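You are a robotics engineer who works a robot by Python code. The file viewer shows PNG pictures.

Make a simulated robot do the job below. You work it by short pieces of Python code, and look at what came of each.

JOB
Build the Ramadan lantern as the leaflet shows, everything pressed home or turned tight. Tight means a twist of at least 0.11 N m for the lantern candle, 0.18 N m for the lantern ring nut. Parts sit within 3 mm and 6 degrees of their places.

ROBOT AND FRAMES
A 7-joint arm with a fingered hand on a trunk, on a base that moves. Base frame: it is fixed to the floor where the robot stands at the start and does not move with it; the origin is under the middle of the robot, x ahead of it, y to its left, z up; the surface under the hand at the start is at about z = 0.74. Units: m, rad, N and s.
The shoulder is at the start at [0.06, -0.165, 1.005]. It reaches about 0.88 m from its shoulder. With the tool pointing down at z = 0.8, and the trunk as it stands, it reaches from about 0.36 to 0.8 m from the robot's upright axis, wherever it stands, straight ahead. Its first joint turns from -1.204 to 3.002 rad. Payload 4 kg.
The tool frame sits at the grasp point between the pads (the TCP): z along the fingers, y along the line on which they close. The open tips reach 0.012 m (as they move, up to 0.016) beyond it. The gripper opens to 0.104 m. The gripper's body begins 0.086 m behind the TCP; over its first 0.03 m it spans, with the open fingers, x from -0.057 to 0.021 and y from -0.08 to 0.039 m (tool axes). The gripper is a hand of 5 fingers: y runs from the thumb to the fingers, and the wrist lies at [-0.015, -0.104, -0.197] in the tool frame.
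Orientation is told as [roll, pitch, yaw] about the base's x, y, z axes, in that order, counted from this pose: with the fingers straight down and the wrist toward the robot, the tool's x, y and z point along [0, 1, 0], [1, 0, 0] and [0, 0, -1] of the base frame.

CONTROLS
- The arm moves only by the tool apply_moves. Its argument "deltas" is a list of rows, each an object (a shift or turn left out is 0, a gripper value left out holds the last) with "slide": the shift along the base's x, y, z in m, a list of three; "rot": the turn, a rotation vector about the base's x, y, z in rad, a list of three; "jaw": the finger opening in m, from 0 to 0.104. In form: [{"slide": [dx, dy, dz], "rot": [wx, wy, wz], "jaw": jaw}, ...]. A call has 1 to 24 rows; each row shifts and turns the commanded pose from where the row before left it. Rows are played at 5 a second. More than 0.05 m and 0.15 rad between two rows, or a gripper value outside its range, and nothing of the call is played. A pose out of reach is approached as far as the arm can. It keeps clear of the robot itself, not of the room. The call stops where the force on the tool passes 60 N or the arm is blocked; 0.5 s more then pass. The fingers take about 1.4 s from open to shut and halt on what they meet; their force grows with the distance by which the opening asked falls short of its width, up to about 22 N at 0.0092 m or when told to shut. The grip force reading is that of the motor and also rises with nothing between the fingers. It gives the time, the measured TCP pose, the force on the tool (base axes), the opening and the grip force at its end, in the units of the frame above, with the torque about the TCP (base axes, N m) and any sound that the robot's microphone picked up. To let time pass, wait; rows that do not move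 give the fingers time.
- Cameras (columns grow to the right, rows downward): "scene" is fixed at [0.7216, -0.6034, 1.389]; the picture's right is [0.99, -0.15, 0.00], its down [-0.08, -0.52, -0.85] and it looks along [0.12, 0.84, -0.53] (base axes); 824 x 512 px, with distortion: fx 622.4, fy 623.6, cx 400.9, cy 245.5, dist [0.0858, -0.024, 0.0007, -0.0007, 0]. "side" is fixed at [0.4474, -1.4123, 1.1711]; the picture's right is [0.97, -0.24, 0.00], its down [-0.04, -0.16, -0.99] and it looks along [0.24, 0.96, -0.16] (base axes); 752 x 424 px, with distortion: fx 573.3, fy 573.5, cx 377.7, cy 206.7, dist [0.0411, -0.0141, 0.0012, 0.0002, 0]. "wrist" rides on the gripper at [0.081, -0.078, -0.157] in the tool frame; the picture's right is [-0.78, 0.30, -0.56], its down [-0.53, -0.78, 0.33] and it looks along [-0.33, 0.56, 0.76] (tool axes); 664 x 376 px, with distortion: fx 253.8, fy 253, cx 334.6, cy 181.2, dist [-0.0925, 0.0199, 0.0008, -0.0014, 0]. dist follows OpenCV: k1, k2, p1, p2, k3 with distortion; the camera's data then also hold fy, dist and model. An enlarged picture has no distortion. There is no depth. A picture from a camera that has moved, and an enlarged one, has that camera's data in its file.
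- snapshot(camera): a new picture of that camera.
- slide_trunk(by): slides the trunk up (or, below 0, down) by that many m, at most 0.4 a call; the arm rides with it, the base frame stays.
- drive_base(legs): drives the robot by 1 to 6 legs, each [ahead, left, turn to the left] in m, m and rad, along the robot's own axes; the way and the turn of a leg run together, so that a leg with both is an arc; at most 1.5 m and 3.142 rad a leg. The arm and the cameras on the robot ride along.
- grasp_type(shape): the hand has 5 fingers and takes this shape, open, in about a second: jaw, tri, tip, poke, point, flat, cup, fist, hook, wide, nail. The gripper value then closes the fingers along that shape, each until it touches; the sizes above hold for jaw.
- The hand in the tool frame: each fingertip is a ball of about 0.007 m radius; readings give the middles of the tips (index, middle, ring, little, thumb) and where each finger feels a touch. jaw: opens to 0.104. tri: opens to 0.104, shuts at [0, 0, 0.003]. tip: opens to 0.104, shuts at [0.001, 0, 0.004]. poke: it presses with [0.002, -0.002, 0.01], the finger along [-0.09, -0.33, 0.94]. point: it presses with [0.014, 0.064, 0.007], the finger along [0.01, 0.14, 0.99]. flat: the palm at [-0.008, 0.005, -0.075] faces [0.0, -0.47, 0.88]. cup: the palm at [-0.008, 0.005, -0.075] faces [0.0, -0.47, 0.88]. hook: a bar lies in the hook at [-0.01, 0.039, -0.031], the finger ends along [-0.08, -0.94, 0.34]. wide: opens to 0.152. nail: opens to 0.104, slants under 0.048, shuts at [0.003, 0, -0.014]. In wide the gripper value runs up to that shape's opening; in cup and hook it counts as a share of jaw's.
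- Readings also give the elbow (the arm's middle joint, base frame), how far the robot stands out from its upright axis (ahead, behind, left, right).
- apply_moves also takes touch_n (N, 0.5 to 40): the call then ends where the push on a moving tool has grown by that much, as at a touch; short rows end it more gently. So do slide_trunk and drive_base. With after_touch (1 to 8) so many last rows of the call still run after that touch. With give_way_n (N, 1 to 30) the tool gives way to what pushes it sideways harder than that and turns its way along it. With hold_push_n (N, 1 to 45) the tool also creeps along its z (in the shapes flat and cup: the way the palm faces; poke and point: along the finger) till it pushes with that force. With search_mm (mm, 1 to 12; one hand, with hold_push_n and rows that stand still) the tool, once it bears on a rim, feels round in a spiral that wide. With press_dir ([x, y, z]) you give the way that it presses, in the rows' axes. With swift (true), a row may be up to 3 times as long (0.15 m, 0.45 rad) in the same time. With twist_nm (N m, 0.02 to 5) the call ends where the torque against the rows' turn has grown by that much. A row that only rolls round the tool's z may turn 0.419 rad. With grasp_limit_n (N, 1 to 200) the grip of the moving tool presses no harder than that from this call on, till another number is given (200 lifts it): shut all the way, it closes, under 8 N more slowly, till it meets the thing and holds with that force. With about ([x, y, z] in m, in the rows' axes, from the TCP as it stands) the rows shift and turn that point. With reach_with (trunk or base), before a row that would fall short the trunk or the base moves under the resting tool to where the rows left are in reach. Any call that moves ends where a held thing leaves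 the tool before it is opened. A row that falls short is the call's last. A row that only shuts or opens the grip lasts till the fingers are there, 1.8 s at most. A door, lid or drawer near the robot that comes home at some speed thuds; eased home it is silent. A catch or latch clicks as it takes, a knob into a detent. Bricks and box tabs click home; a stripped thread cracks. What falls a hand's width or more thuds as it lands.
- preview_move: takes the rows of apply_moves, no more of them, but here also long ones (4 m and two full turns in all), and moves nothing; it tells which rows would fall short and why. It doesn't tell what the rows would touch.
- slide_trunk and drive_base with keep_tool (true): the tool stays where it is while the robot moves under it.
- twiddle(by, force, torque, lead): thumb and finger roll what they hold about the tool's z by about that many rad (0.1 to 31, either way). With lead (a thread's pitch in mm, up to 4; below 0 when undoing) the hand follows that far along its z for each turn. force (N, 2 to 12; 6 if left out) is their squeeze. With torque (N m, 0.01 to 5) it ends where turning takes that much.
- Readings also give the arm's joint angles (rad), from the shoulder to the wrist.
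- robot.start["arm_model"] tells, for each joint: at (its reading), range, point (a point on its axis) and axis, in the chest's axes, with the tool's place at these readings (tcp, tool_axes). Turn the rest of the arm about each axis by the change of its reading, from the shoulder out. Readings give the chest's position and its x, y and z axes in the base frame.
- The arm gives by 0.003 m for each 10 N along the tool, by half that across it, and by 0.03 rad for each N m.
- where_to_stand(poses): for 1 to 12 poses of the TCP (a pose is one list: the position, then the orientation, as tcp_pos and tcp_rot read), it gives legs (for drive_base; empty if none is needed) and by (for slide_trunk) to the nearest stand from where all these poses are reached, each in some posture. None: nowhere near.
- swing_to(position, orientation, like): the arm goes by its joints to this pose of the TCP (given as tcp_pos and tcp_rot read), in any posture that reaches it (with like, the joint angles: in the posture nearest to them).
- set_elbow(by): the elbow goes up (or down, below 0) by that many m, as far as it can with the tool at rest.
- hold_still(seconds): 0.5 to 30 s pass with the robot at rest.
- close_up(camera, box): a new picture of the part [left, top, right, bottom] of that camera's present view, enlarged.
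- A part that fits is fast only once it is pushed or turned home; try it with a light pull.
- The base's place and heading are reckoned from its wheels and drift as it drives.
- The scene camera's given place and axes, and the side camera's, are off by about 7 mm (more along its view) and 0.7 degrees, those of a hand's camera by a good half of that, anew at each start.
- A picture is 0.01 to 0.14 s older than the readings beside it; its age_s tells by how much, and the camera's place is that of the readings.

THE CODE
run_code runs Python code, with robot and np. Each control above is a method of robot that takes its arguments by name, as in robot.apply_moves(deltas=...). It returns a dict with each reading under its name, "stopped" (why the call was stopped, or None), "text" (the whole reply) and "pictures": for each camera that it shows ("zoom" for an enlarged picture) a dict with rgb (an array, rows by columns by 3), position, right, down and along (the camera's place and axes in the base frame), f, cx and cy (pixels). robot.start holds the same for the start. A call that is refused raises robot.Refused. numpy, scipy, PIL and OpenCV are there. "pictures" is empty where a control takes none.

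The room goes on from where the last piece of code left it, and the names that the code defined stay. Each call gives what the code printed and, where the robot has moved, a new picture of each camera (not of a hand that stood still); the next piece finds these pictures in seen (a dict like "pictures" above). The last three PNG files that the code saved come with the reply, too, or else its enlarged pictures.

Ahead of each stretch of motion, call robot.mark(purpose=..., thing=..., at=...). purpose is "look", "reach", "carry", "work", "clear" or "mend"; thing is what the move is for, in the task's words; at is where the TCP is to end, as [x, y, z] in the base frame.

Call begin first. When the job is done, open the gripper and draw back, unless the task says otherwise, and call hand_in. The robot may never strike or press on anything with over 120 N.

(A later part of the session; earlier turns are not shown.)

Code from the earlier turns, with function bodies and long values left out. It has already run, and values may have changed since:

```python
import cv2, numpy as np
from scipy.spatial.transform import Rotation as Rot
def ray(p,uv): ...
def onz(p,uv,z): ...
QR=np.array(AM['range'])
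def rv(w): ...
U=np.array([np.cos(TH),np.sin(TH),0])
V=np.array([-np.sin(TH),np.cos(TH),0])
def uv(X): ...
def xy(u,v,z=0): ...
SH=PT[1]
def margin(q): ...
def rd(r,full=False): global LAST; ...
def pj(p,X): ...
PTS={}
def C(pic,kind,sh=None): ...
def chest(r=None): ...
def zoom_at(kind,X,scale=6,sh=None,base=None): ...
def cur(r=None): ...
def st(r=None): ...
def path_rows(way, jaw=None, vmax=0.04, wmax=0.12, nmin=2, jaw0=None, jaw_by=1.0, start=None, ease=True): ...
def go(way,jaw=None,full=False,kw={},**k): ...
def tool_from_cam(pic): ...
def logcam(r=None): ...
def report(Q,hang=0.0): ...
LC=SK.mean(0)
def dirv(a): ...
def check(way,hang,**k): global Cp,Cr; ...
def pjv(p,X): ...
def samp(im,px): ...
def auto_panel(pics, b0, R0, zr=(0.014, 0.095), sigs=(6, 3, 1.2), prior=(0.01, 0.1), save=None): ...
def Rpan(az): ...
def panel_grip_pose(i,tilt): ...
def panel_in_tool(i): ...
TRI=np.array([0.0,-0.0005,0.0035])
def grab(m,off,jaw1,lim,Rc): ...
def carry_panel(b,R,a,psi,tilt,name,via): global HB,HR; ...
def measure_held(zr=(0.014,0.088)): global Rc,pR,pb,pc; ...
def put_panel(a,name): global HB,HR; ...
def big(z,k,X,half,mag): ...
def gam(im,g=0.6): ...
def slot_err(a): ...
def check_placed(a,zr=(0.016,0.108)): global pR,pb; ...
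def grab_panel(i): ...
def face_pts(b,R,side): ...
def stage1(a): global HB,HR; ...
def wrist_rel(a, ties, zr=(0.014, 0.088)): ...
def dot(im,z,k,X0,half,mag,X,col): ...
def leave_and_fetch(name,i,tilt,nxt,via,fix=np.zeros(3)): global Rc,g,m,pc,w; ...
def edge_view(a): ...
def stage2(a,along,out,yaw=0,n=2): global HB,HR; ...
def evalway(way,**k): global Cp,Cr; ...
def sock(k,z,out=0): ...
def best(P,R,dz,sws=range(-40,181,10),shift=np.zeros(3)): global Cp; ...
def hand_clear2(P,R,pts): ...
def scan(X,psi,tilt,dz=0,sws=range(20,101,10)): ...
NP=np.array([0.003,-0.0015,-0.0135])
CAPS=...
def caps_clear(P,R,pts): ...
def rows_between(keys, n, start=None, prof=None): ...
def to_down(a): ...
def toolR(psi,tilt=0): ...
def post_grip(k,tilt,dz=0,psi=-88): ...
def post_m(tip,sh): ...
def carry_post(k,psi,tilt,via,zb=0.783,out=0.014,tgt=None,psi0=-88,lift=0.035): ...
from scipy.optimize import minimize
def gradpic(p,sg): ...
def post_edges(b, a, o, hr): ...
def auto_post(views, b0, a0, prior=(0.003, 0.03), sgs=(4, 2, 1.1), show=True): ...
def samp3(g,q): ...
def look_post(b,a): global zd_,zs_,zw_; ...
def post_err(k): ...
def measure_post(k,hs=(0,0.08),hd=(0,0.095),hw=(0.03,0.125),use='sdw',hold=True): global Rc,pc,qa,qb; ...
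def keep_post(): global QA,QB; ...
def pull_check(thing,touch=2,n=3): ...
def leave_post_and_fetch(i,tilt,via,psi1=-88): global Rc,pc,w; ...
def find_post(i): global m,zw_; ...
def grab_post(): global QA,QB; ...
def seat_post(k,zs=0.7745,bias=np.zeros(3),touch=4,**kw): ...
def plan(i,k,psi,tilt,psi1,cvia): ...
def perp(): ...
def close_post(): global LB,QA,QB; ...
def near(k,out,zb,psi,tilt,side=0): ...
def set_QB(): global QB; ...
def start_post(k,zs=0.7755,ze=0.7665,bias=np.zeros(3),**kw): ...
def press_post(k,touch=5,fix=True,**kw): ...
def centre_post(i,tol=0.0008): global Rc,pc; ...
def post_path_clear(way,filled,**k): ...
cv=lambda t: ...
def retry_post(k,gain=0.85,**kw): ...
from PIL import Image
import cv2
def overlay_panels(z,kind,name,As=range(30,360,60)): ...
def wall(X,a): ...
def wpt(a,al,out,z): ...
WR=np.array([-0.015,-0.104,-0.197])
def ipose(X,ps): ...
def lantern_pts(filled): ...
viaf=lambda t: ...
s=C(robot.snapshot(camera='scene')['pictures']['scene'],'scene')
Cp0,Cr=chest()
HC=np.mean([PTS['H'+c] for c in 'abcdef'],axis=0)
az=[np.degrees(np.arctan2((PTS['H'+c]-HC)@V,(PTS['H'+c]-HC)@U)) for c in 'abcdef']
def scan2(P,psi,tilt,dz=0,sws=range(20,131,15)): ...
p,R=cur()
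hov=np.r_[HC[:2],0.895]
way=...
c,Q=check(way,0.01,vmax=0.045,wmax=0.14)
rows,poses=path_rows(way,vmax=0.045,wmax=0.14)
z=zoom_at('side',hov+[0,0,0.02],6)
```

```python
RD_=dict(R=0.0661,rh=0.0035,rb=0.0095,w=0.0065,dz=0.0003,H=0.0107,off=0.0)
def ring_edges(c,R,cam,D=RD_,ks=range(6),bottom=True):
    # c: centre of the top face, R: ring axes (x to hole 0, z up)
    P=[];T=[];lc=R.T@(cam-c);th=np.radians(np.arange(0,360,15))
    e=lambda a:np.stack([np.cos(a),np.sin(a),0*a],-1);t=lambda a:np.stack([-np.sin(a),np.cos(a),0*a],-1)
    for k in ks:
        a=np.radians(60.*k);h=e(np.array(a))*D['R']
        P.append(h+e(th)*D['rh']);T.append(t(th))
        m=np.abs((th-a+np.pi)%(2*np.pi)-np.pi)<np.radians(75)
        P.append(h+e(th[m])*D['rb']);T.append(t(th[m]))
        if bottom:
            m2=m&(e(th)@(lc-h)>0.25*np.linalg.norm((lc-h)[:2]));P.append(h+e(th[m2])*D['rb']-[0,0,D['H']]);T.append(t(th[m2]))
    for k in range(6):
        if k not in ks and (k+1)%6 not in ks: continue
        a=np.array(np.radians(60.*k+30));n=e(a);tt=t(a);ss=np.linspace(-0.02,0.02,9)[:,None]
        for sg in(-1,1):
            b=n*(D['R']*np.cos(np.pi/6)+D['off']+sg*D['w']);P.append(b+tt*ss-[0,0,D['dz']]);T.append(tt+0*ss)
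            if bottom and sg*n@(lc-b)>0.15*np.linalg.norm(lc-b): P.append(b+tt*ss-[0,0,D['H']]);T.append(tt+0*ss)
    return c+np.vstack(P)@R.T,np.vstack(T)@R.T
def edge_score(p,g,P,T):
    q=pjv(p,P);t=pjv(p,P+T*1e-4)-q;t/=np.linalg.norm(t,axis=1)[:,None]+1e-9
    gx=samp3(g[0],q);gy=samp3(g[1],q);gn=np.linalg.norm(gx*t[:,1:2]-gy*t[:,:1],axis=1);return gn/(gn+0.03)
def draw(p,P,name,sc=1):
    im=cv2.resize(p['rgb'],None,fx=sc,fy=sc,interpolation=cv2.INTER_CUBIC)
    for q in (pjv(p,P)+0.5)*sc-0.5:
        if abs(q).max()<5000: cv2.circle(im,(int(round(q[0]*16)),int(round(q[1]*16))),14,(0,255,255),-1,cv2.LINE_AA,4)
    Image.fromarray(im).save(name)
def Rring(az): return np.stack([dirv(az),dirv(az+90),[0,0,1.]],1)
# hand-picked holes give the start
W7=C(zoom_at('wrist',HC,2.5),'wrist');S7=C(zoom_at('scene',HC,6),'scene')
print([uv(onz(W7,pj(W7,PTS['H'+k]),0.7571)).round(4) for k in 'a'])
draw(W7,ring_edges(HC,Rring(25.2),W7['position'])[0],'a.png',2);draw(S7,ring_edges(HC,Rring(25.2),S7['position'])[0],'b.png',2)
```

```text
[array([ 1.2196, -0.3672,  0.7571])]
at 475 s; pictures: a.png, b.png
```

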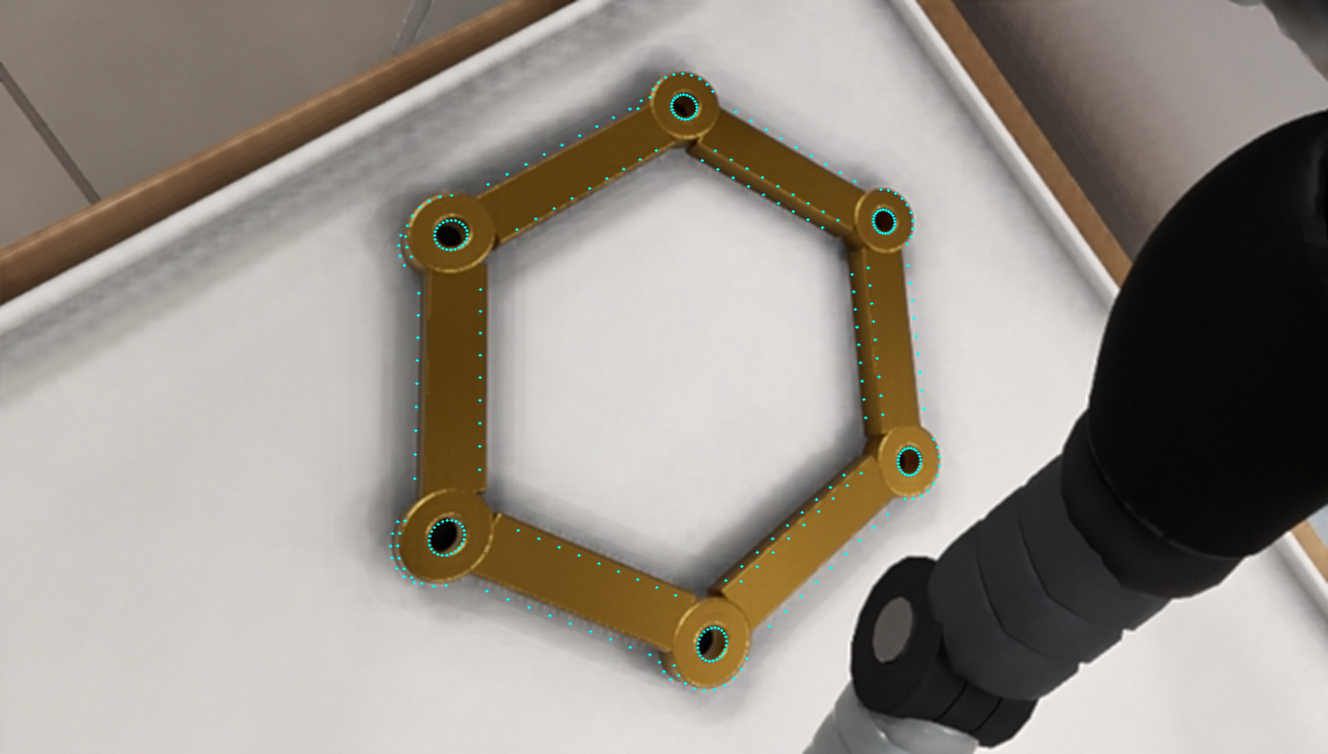

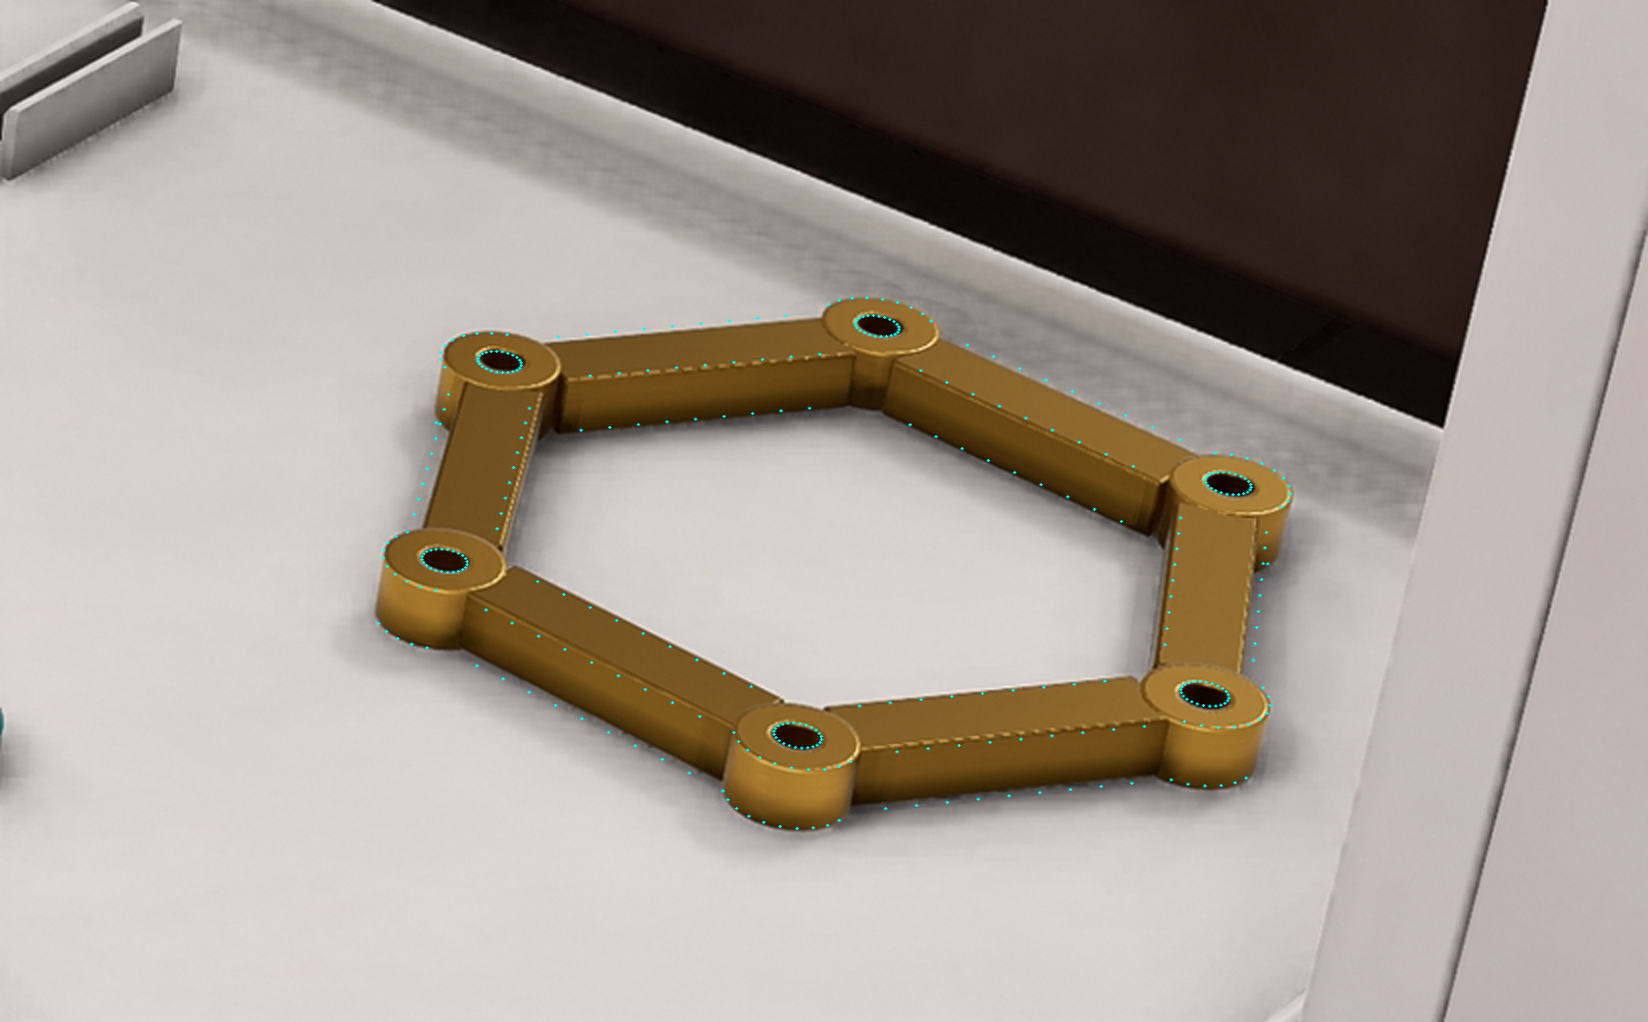

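```python
RD_['off']=-0.002
def auto_ring(views,c0,R0,prior=(0.003,0.03),sgs=(4,2,1.1),dims=(),show=True,sc=1,wprior=0.8):
    # views: (corrected picture, is_wrist, holes, with bottom edges)
    x=np.zeros(9+len(dims))
    def pose(x):
        D=dict(RD_);D.update({k:RD_[k]+x[9+i]*1e-3 for i,k in enumerate(dims)});return c0+x[:3]*1e-3,rv(x[3:6]*0.015)@R0,D
    for sg in sgs:
        G=[gradpic(v[0],sg) for v in views]
        def f(x,each=False):
            c,R,D=pose(x);out=[]
            for (p,isw,ks,bt),g in zip(views,G):
                P,T=ring_edges(c+(x[6:9]*1e-3 if isw else 0),R,p['position'],D,ks,bt);e=edge_score(p,g,P,T);out.append(round(float(e.mean()),2) if each else e.sum())
            if each: return out
            return -sum(out)+0.5*np.sum((x[:3]*1e-3/prior[0])**2)+0.5*np.sum((x[3:6]*0.015/prior[1])**2)+0.5*np.sum((x[6:9]/wprior)**2)+0.5*np.sum(x[9:]**2)
        x=minimize(f,x,method='L-BFGS-B',options=dict(eps=0.03,maxiter=40)).x
    c,R,D=pose(x);print('centre',uv(c),'az %.2f'%np.degrees(np.arctan2(R[:,0]@V,R[:,0]@U)),'normal lean uv deg',np.degrees(uv(R[:,2])[:2]).round(2),'match',f(x,True),'wrist off',uv(x[6:9]).round(1))
    if show:
        for n,(p,isw,ks,bt) in zip('abc',views): draw(p,ring_edges(c+(x[6:9]*1e-3 if isw else 0),R,p['position'],D,ks,bt)[0],n+'.png',sc)
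    return c,R,D
rc,rR,D=auto_ring([(W7,1,range(6),True),(S7,0,range(6),True)],HC,Rring(25.2),dims=('R','rh','rb','w','dz','H','off'),sgs=(2,1.1),sc=2);print(D)
```

```text
centre [ 1.2143 -0.4331  0.7571] az 25.29 normal lean uv deg [-0.07 -0.19] match [0.78, 0.79] wrist off [ 0.1 -0.1 -0. ]
{'R': np.float64(0.0662077201949896), 'rh': np.float64(0.0033818681720666705), 'rb': np.float64(0.009292858781451826), 'w': np.float64(0.006335780056347555), 'dz': np.float64(0.000408461662874791), 'H': np.float64(0.01063871718617521), 'off': np.float64(-0.0016855138532436784)}
at 475 s; pictures: a.png, b.png
```

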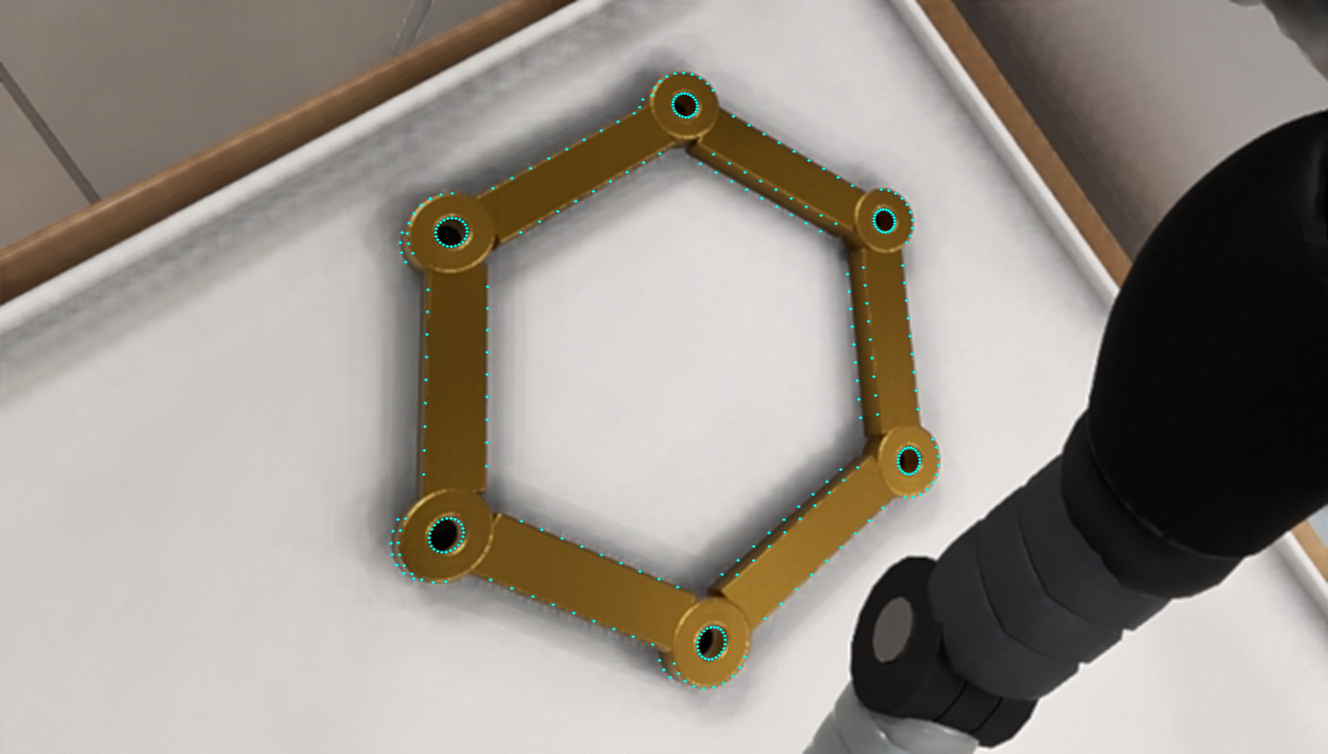

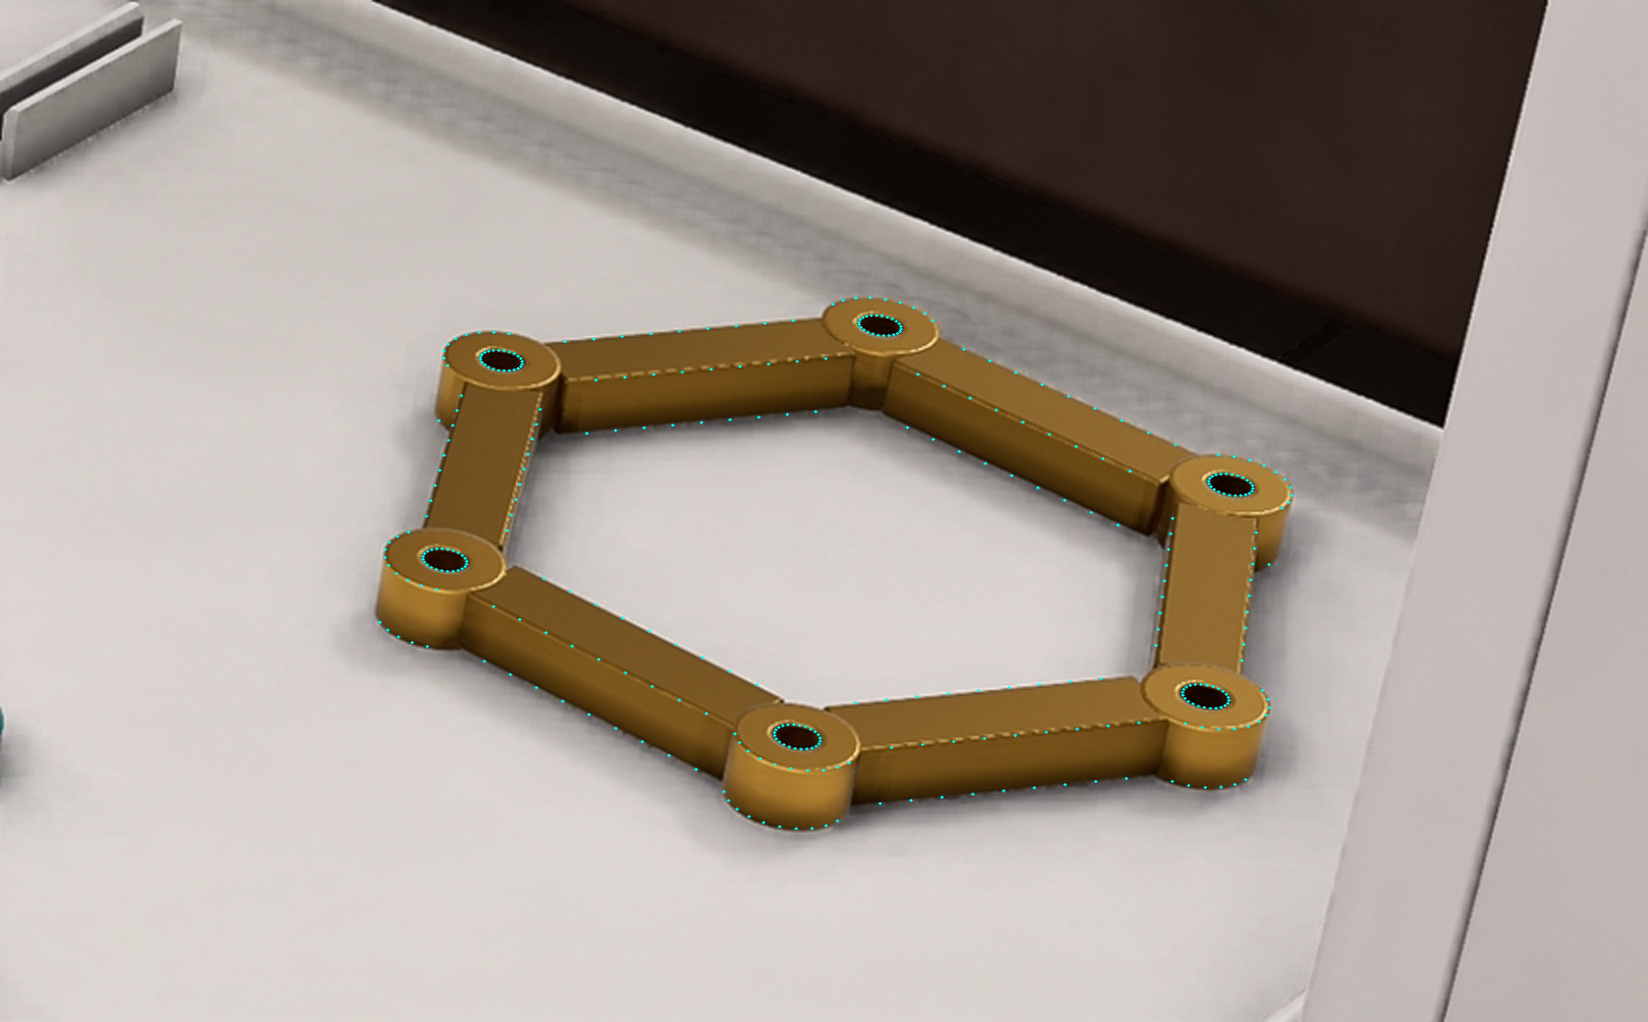

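```python
RD_.update({k:float(v) for k,v in D.items()});print(TRI)
RAZ=25.3;RC0=rc.copy();AP=RD_['R']*np.cos(np.pi/6)+RD_['off'];bar=rc+dirv(RAZ+90)*AP;FLOOR=rc[2]-RD_['H'];print(uv(bar),FLOOR)
ROLL=-3.5;ps=RAZ-90
robot.mark(purpose='reach',thing='top ring',at=np.r_[bar[:2],FLOOR+0.0105].tolist())
r=rd(robot.grasp_type(shape='tri'));print(r['fingertips'])
r=rd(robot.slide_trunk(by=-0.05))
g=np.r_[bar[:2],0.776];way=[(g+[0,0,0.02],ps,0),(g,ps,0)]
c,Q=check(way,0.01,vmax=0.03);assert c>0.03 and min(margin(q) for q in Q)>0.15
r=go(way,jaw=0.034,vmax=0.025,jaw_by=0.8);w=logcam();pc,Rc=tool_from_cam(w);print(r['fingertips'])
W7=C(zoom_at('wrist',rc,1.6),'wrist');S7=C(zoom_at('scene',rc,6),'scene')
rc,rR,_=auto_ring([(W7,1,range(6),True),(S7,0,range(6),True)],RC0,Rring(RAZ),sgs=(3,1.5),sc=2)
```

```text
[ 0.     -0.0005  0.0035]
[ 1.1903 -0.3829  0.7571] 0.7464312628667011
t 476.1 uvz [ 1.2149 -0.4371  0.8952] rpy [0.004, -0.001, -0.539] F [0.0, 0.1, -0.7] T [-0.02, -0.02, 0.02] gap 0.1022 0.1 stop: None
[[0.0088, 0.059, 0.0021], [-0.009, 0.0609, 0.0032], [-0.0253, -0.0066, -0.0493], [-0.0357, -0.0082, -0.0534], [0.0017, -0.0598, 0.0008]]
t 477.8 uvz [ 1.2144 -0.4364  0.8471] rpy [0.004, -0.001, -0.539] F [0.3, -0.3, -0.6] T [-0.04, 0.03, 0.01] gap 0.0958 0.2 stop: None
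rows 5 min clear 0.078 at row 3 min margin 0.79 err 0.0000 max dq 0.15 end sw 101 [ 0.91  0.59 -1.25  0.98  0.48 -0.77  1.11]
t 480.5 uvz [ 1.1905 -0.3831  0.7744] rpy [0.002, -0.057, -0.527] F [0.9, -1.0, 0.6] T [-0.01, -0.01, 0.0] gap 0.0349 0.0 stop: None
   psi -64.4 sw 102 q [ 0.894  0.595 -1.216  0.988  0.473 -0.777  1.096] elbow [ 0.8591 -0.1475  1.0845] chest z 1.2601 leaflet el 0.081
   miss mm [ 0.2 -0.3 -1.6]
[[0.0095, 0.0234, 0.0048], [-0.0086, 0.0241, 0.0043], [-0.0248, -0.0073, -0.0544], [-0.0371, -0.008, -0.0614], [0.0003, -0.0249, 0.0024]]
centre [ 1.2148 -0.433   0.7568] az 25.17 normal lean uv deg [-0.14 -0.27] match [0.57, 0.78] wrist off [-0.5  0.7 -0.5]
at 481 s; pictures: scene, wrist, side, a.png, b.png
```

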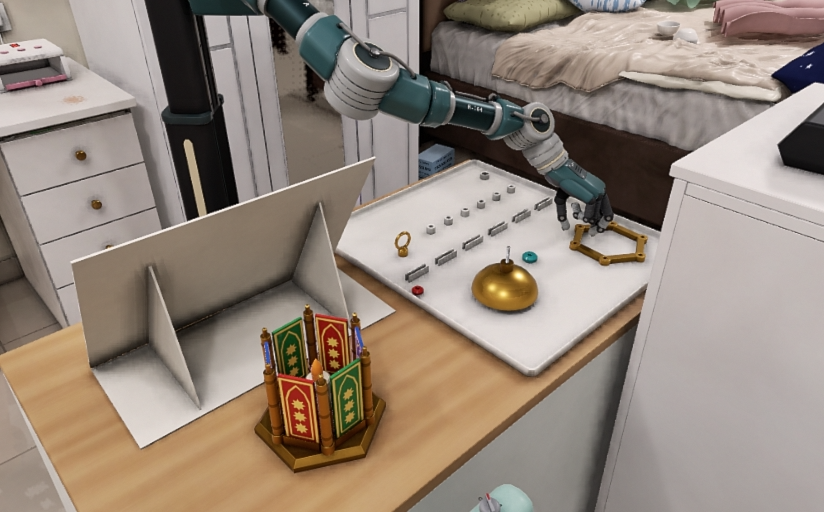

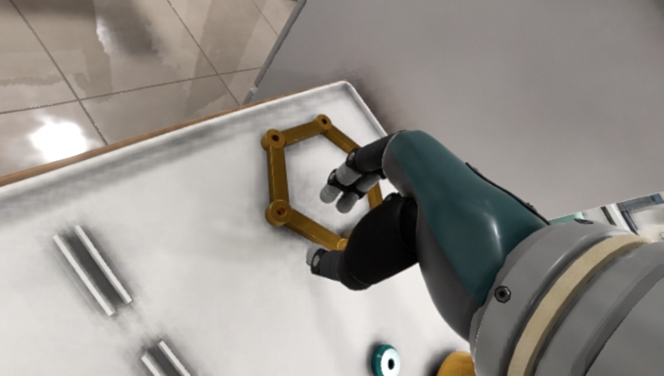

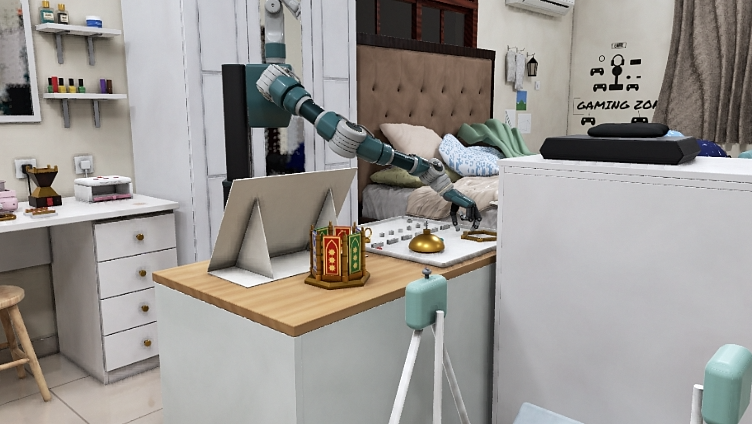

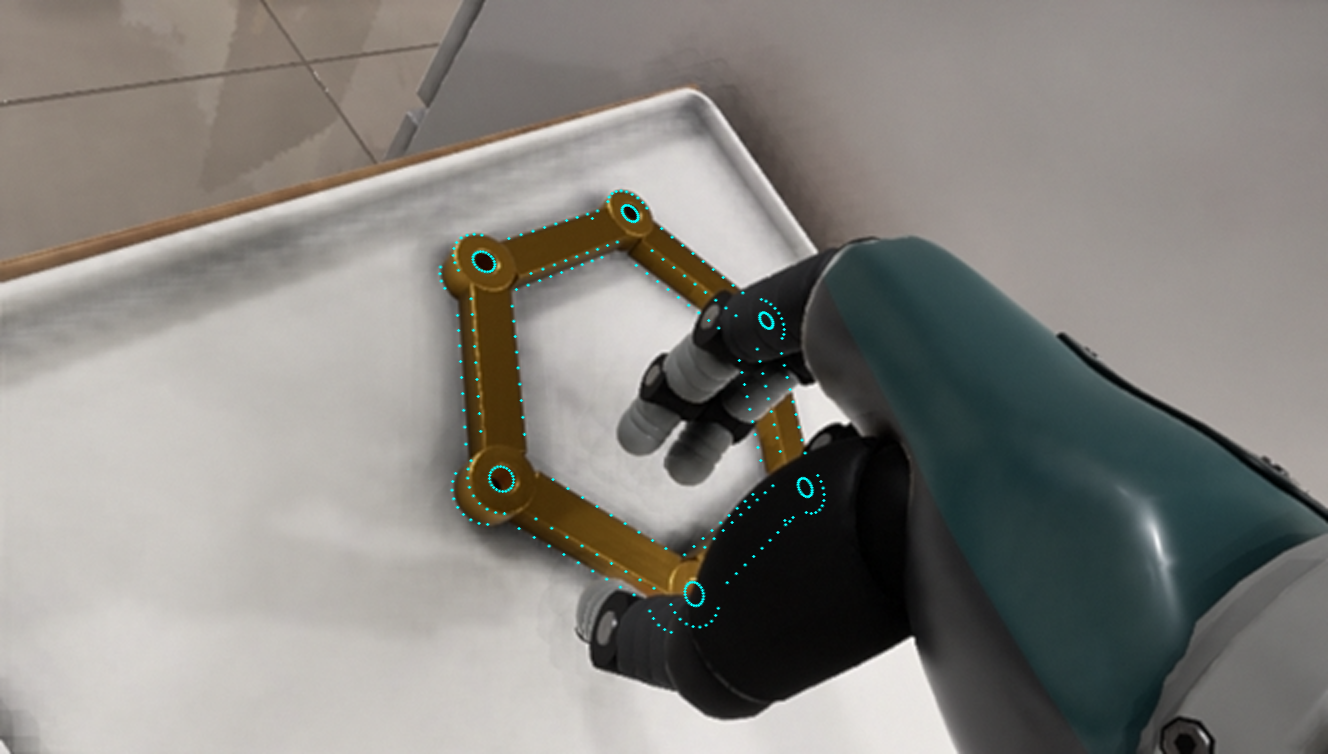

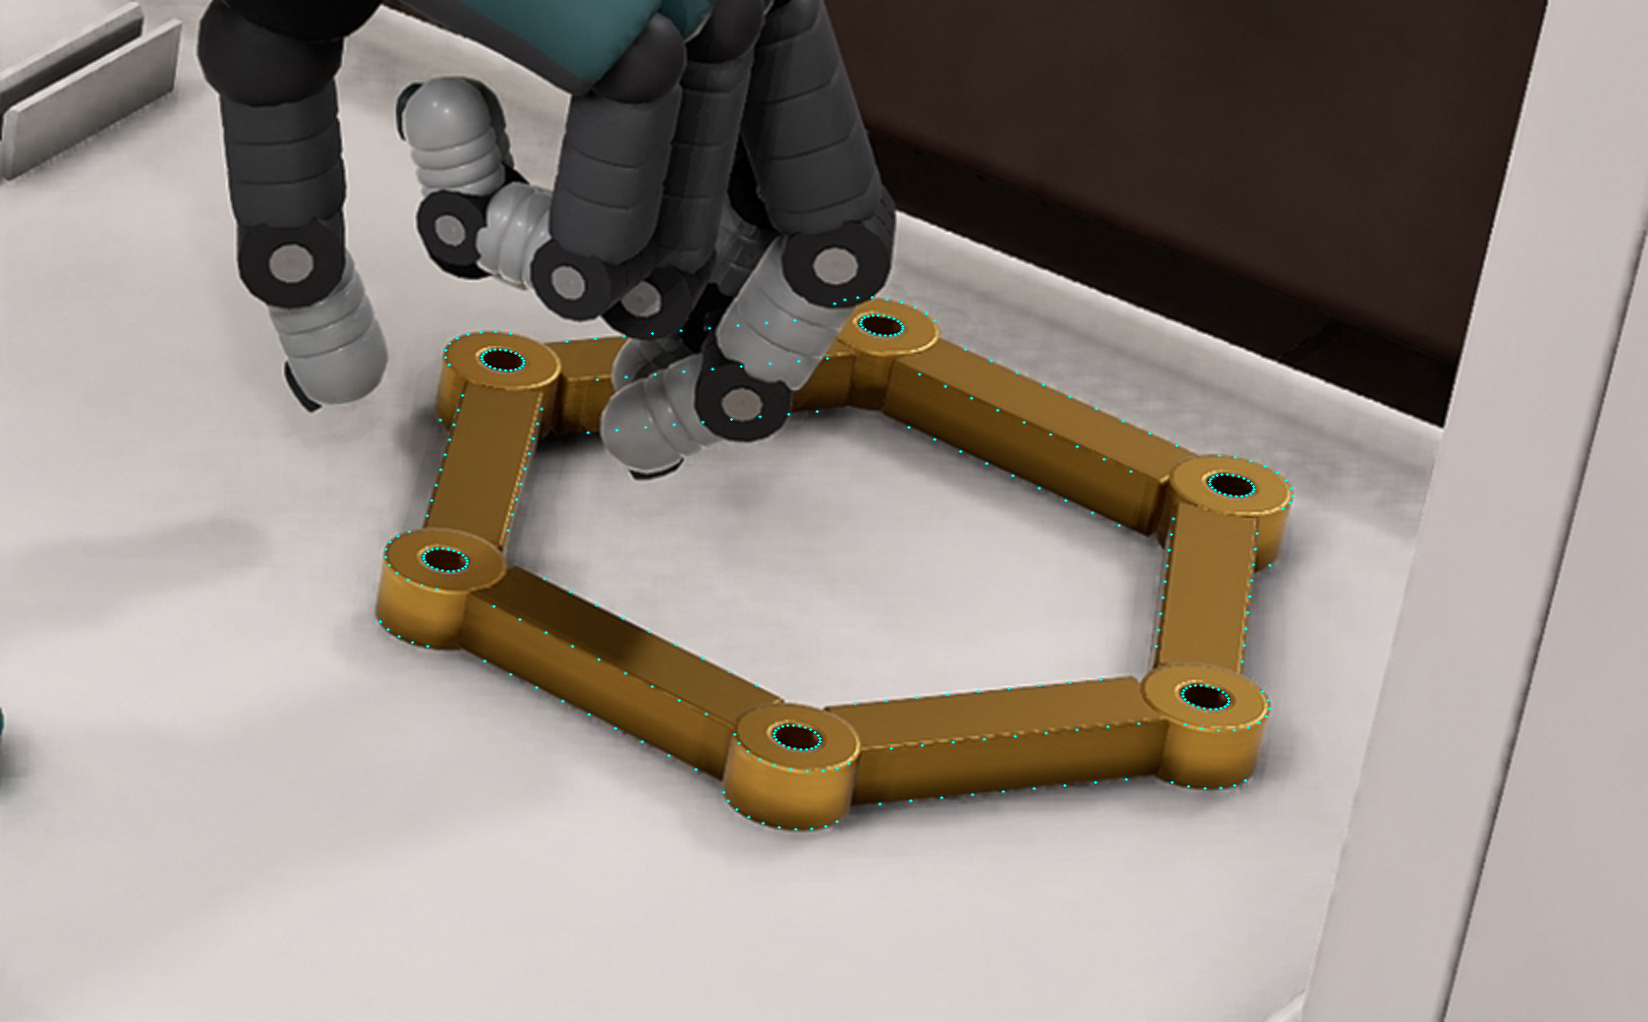

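```python
ROLL=-5.5;Rg=toolR(ps,0);bar=np.r_[(rc+dirv(RAZ+90)*AP)[:2],FLOOR+0.0075]
off=np.array([0.0003,-0.0007,0.0035]);tg=bar-Rg@off;d=tg-pc;wv=Rot.from_matrix(Rg@Rc.T).as_rotvec();print(uv(d),np.degrees(wv))
dxy=d*[1,1,0];dz=d[2]
rows=[{'slide':(dxy*0.7+[0,0,-0.004]).tolist(),'rot':(wv*0.6).tolist(),'jaw':0.028},{'slide':(dxy*0.3+[0,0,-0.004]).tolist(),'rot':(wv*0.4).tolist(),'jaw':0.023},{'slide':[0,0,dz+0.008+0.004]}]+[{'slide':[0,0,-0.0012]}]*6
r=rd(robot.apply_moves(deltas=rows,touch_n=2));w=logcam();pc,Rc=tool_from_cam(w);print(r['fingertips'],r.get('touch'))
print([uv(pc+Rc@np.array(r['fingertips'][i])-np.r_[bar[:2],FLOOR]) for i in(0,1,4)],Rc.T@(bar-pc))
z=zoom_at('scene',bar,6);Image.fromarray(z['rgb']).save('a.png');z=zoom_at('wrist',bar,4);Image.fromarray(z['rgb']).save('b.png')
```

```text
[ 0.0011 -0.001  -0.0174] [-1.1745 -1.8545 -0.2126]
t 482.4 uvz [ 1.1906 -0.3845  0.7591] rpy [0.002, -0.095, -0.528] F [-0.4, 0.2, 0.4] T [0.02, -0.01, -0.02] gap 0.0247 0.1 stop: stopped in row 7: the force on the tool changed by as much as was asked; the commanded pose now lies on the row's line, as far along as the tool got
[[0.0097, 0.0191, 0.0044], [-0.0092, 0.0187, 0.0043], [-0.0248, -0.0073, -0.0544], [-0.0358, -0.0075, -0.062], [0.0, -0.0205, 0.002]] [None, None, None, None, [0.0042, -0.0232, 0.012]]
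[array([ 0.0174, -0.016 ,  0.0107]), array([ 0.0002, -0.0238,  0.0107]), array([-0.0084,  0.0156,  0.0093])] [ 0.0009 -0.0031  0.0055]
at 482 s; pictures: scene, wrist, side, a.png, b.png
```

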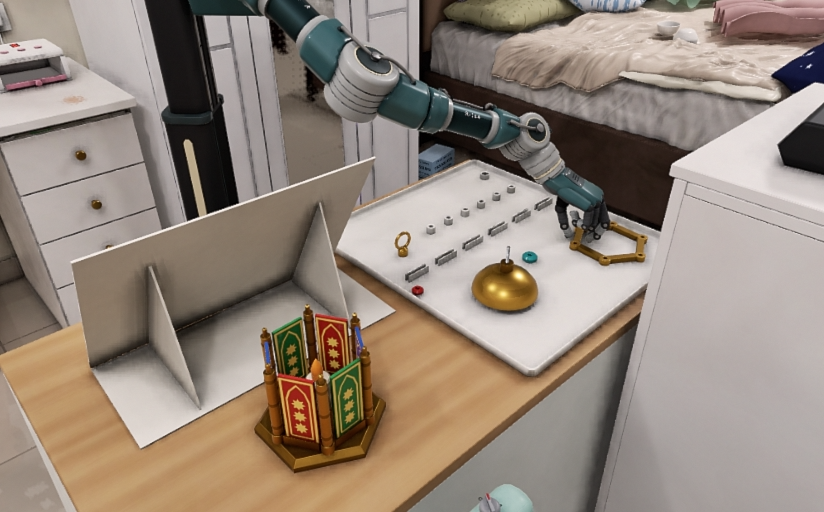

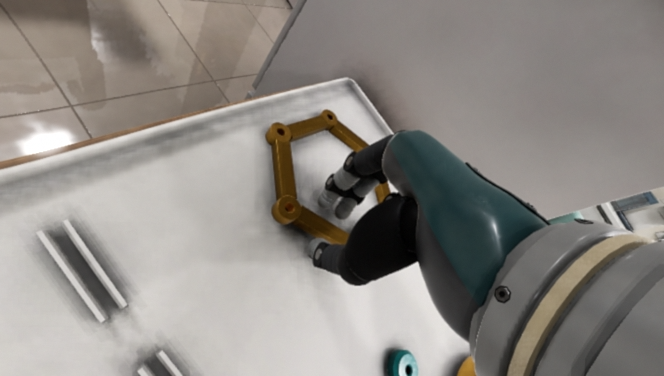

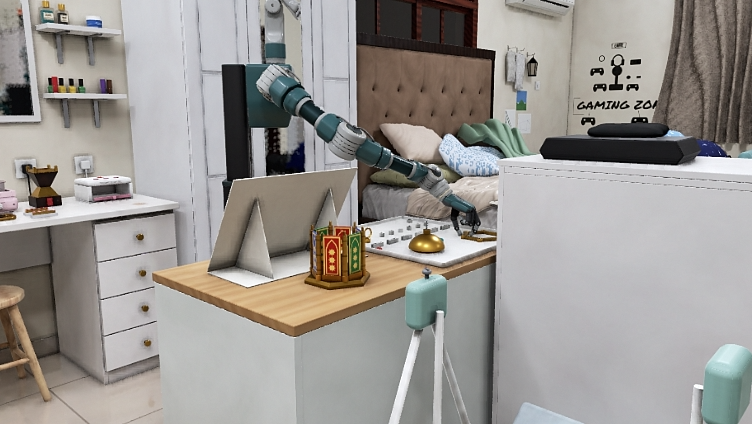

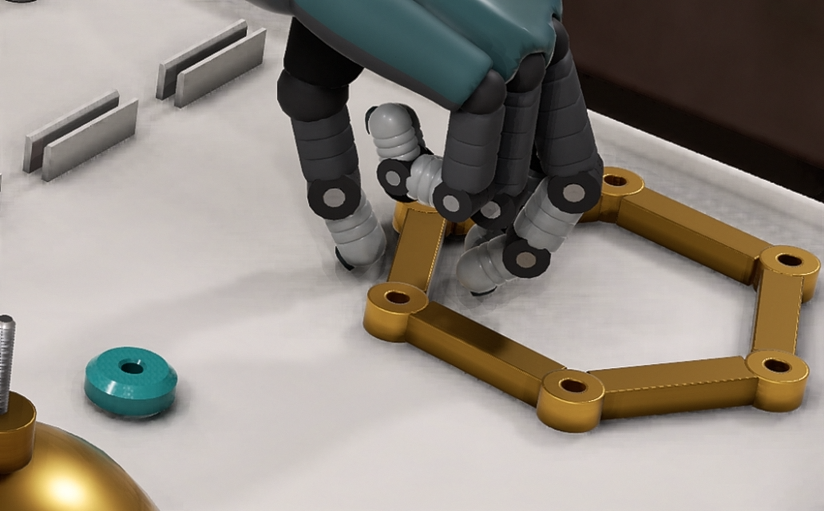

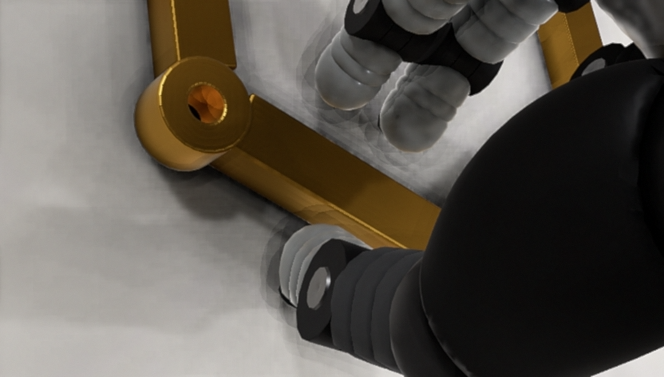

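```python
ROLL=0;p,R=cur();Rg=toolR(ps,0)
robot.mark(purpose='mend',thing='top ring',at=np.r_[bar[:2],0.741].tolist())
d=np.r_[(bar-Rg@NP)[:2],0.775]-pc;wv=Rot.from_matrix(Rg@Rc.T).as_rotvec();print(uv(d),np.degrees(wv))
rows=[{'slide':[0,0,0.007]},{'slide':(d*[0.6,0.6,0]+[0,0,d[2]-0.009]).tolist(),'rot':(wv*0.6).tolist()},{'slide':(d*[0.4,0.4,0]+[0,0,0.002]).tolist(),'rot':(wv*0.4).tolist()}]
rd(robot.apply_moves(deltas=rows))
r=rd(robot.grasp_type(shape='nail'))
r=rd(robot.apply_moves(deltas=[{'jaw':0.024}]));print(r['fingertips']);w=logcam();pc,Rc=tool_from_cam(w)
z=zoom_at('scene',bar+[0,0,0.03],6);Image.fromarray(z['rgb']).resize((1648,1024),Image.LANCZOS).save('a.png');z=zoom_at('wrist',pc+Rc@NP,4);Image.fromarray(z['rgb']).save('b.png')
```

```text
[-0.0024  0.      0.0153] [ 2.5824  4.8125 -0.2236]
t 483.3 uvz [ 1.1889 -0.3843  0.775 ] rpy [-0.004, -0.005, -0.536] F [0.1, 0.6, -0.1] T [-0.02, 0.01, 0.04] gap 0.0242 0.0 stop: None
t 484.2 uvz [ 1.1888 -0.3842  0.7751] rpy [-0.004, -0.005, -0.536] F [0.4, 0.5, -0.4] T [-0.02, 0.0, 0.02] gap 0.0946 0.1 stop: None
t 486.4 uvz [ 1.1888 -0.3842  0.7751] rpy [-0.004, -0.005, -0.536] F [-0.2, -0.5, -0.2] T [-0.01, 0.02, -0.02] gap 0.0258 0.1 stop: None
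[[0.0026, 0.0187, -0.0142], [-0.0076, -0.0041, -0.0468], [-0.0242, -0.0068, -0.055], [-0.0358, -0.0075, -0.062], [0.0018, -0.0209, -0.0155]]
at 486 s; pictures: scene, wrist, side, a.png, b.png
```

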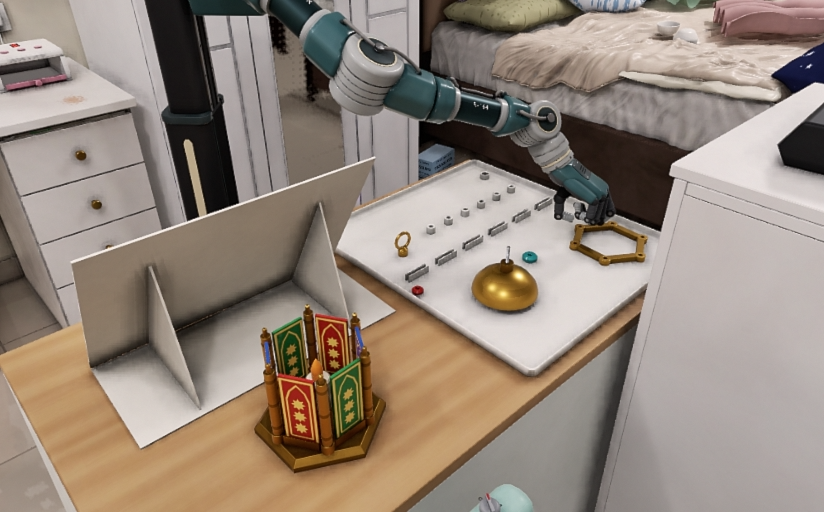

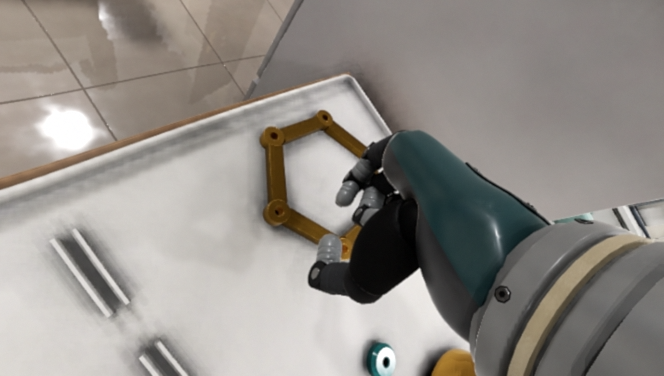

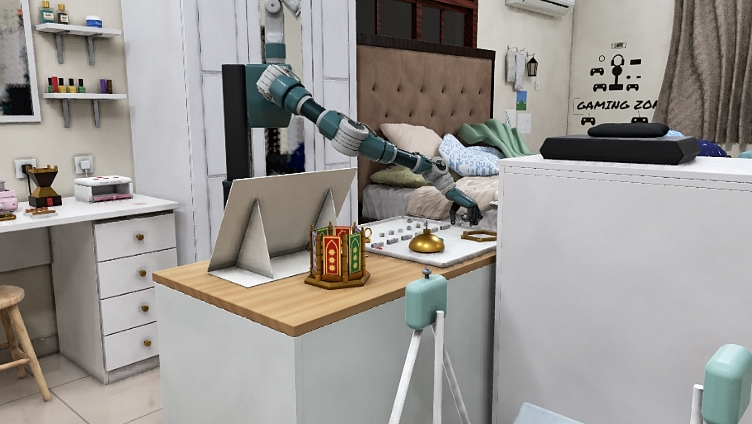

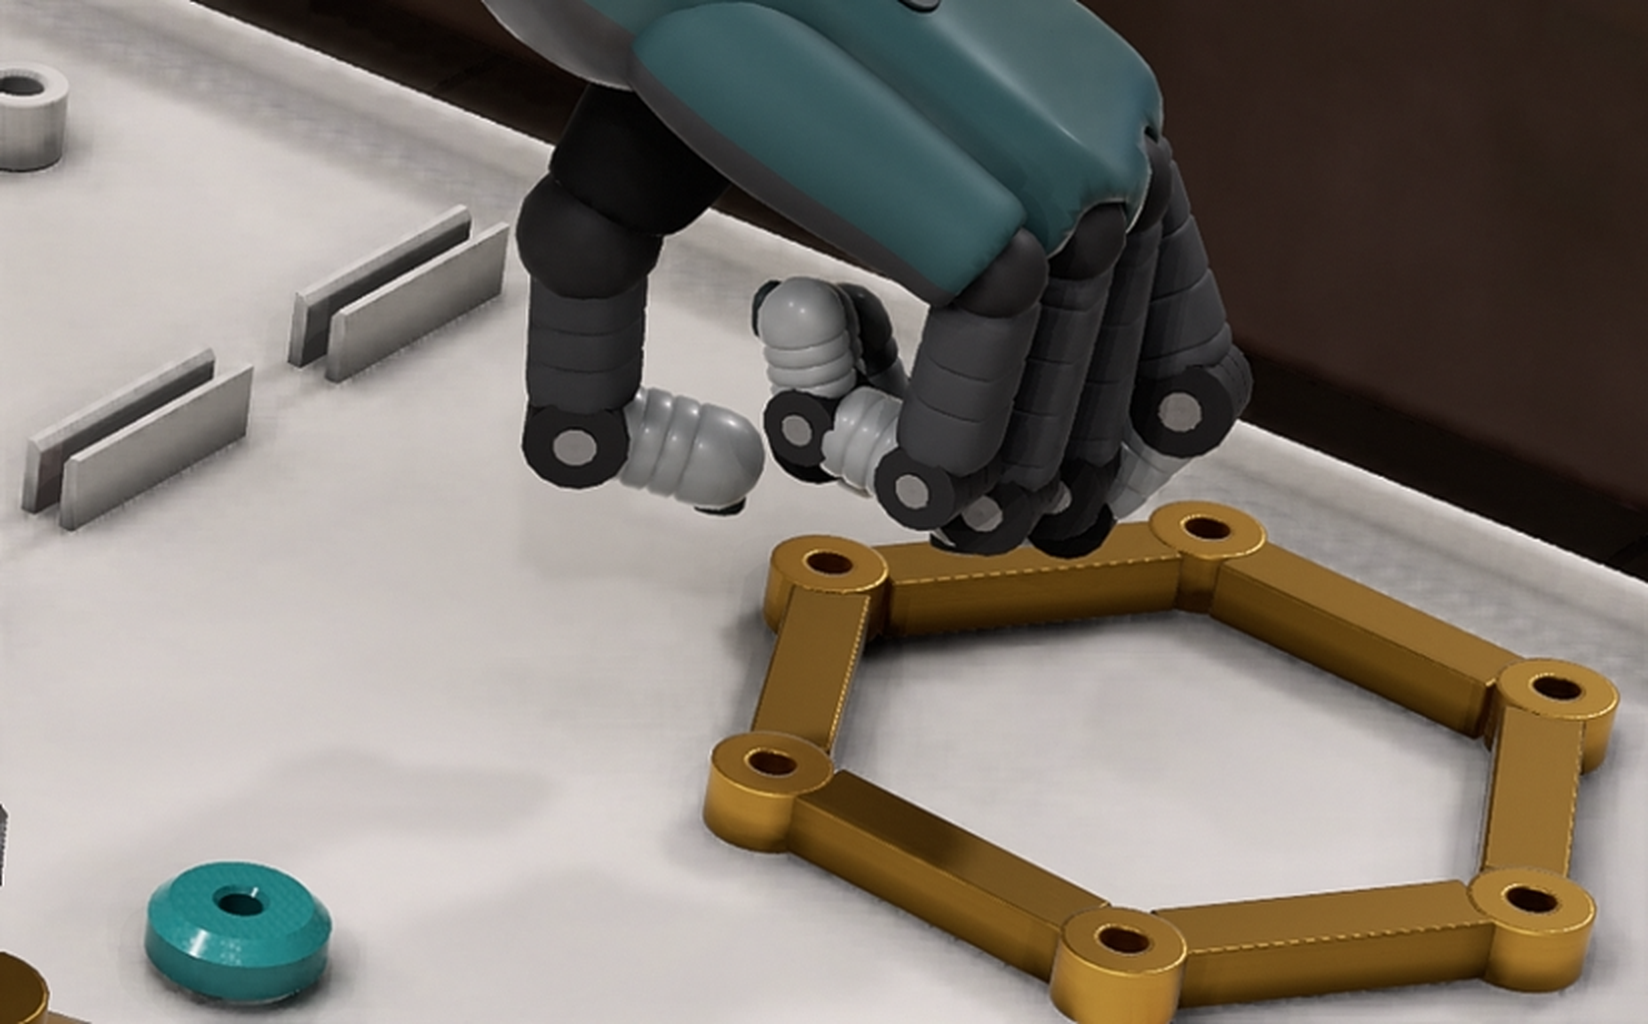

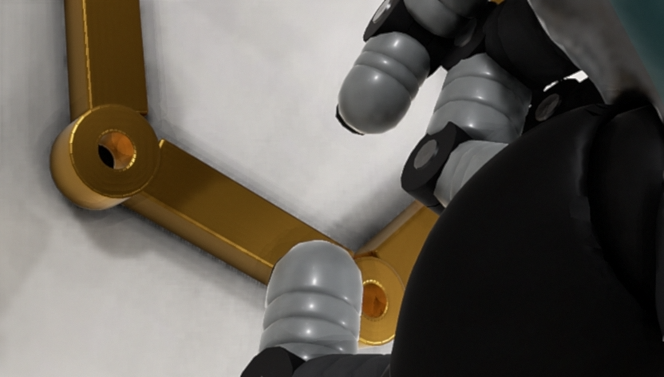

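```python
S7=C(zoom_at('scene',bar+[0,0,0.03],6),'scene')
def on_tool_x(p,px,x):
    o,d=ray(p,px);o=Rc.T@(o-pc);d=Rc.T@d;return o+d*(x-o[0])/d[0]
for n,px,x in(('little pip',(910,490),-0.051),('ring pip',(980,515),-0.035),('mid pip',(1058,497),-0.018),('thumb ip',(575,446),-0.006),('thumb ball',(716,455),0.002),('thumb nail',(738,512),-0.002),('idx pip',(1180,411),-0.002),('little dip',(797,428),-0.046)):
    print(n,on_tool_x(S7,np.array(px)/2-0.25,x))
print(CAPS)
```

```text
little pip [-0.051   0.0127 -0.0451]
ring pip [-0.035   0.0226 -0.0341]
mid pip [-0.018   0.0328 -0.0303]
thumb ip [-0.006  -0.0418 -0.0189]
thumb ball [ 0.002  -0.0206 -0.0171]
thumb nail [-0.002  -0.0156 -0.0097]
idx pip [-0.002   0.0479 -0.04  ]
little dip [-0.046  -0.0054 -0.0497]
[((0.003, -0.013, -0.015), (0.002, -0.037, -0.015), 0.009), ((0.002, -0.037, -0.015), (0, -0.05, -0.048), 0.011), ((0, -0.05, -0.048), (-0.005, -0.045, -0.11), 0.02), ((0.003, 0.01, -0.0135), (0.005, 0.028, -0.013), 0.009), ((0.005, 0.028, -0.013), (0.009, 0.038, -0.035), 0.009), ((0.009, 0.038, -0.035), (0.013, 0.025, -0.08), 0.01), ((0.008, 0.015, -0.088), (0.005, -0.06, -0.13), 0.018), ((0, -0.06, -0.13), (-0.015, -0.104, -0.197), 0.042), ((0.02, -0.078, -0.16), (0.081, -0.078, -0.157), 0.022)]
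at 486 s; pictures: 1595_zoom.png
```

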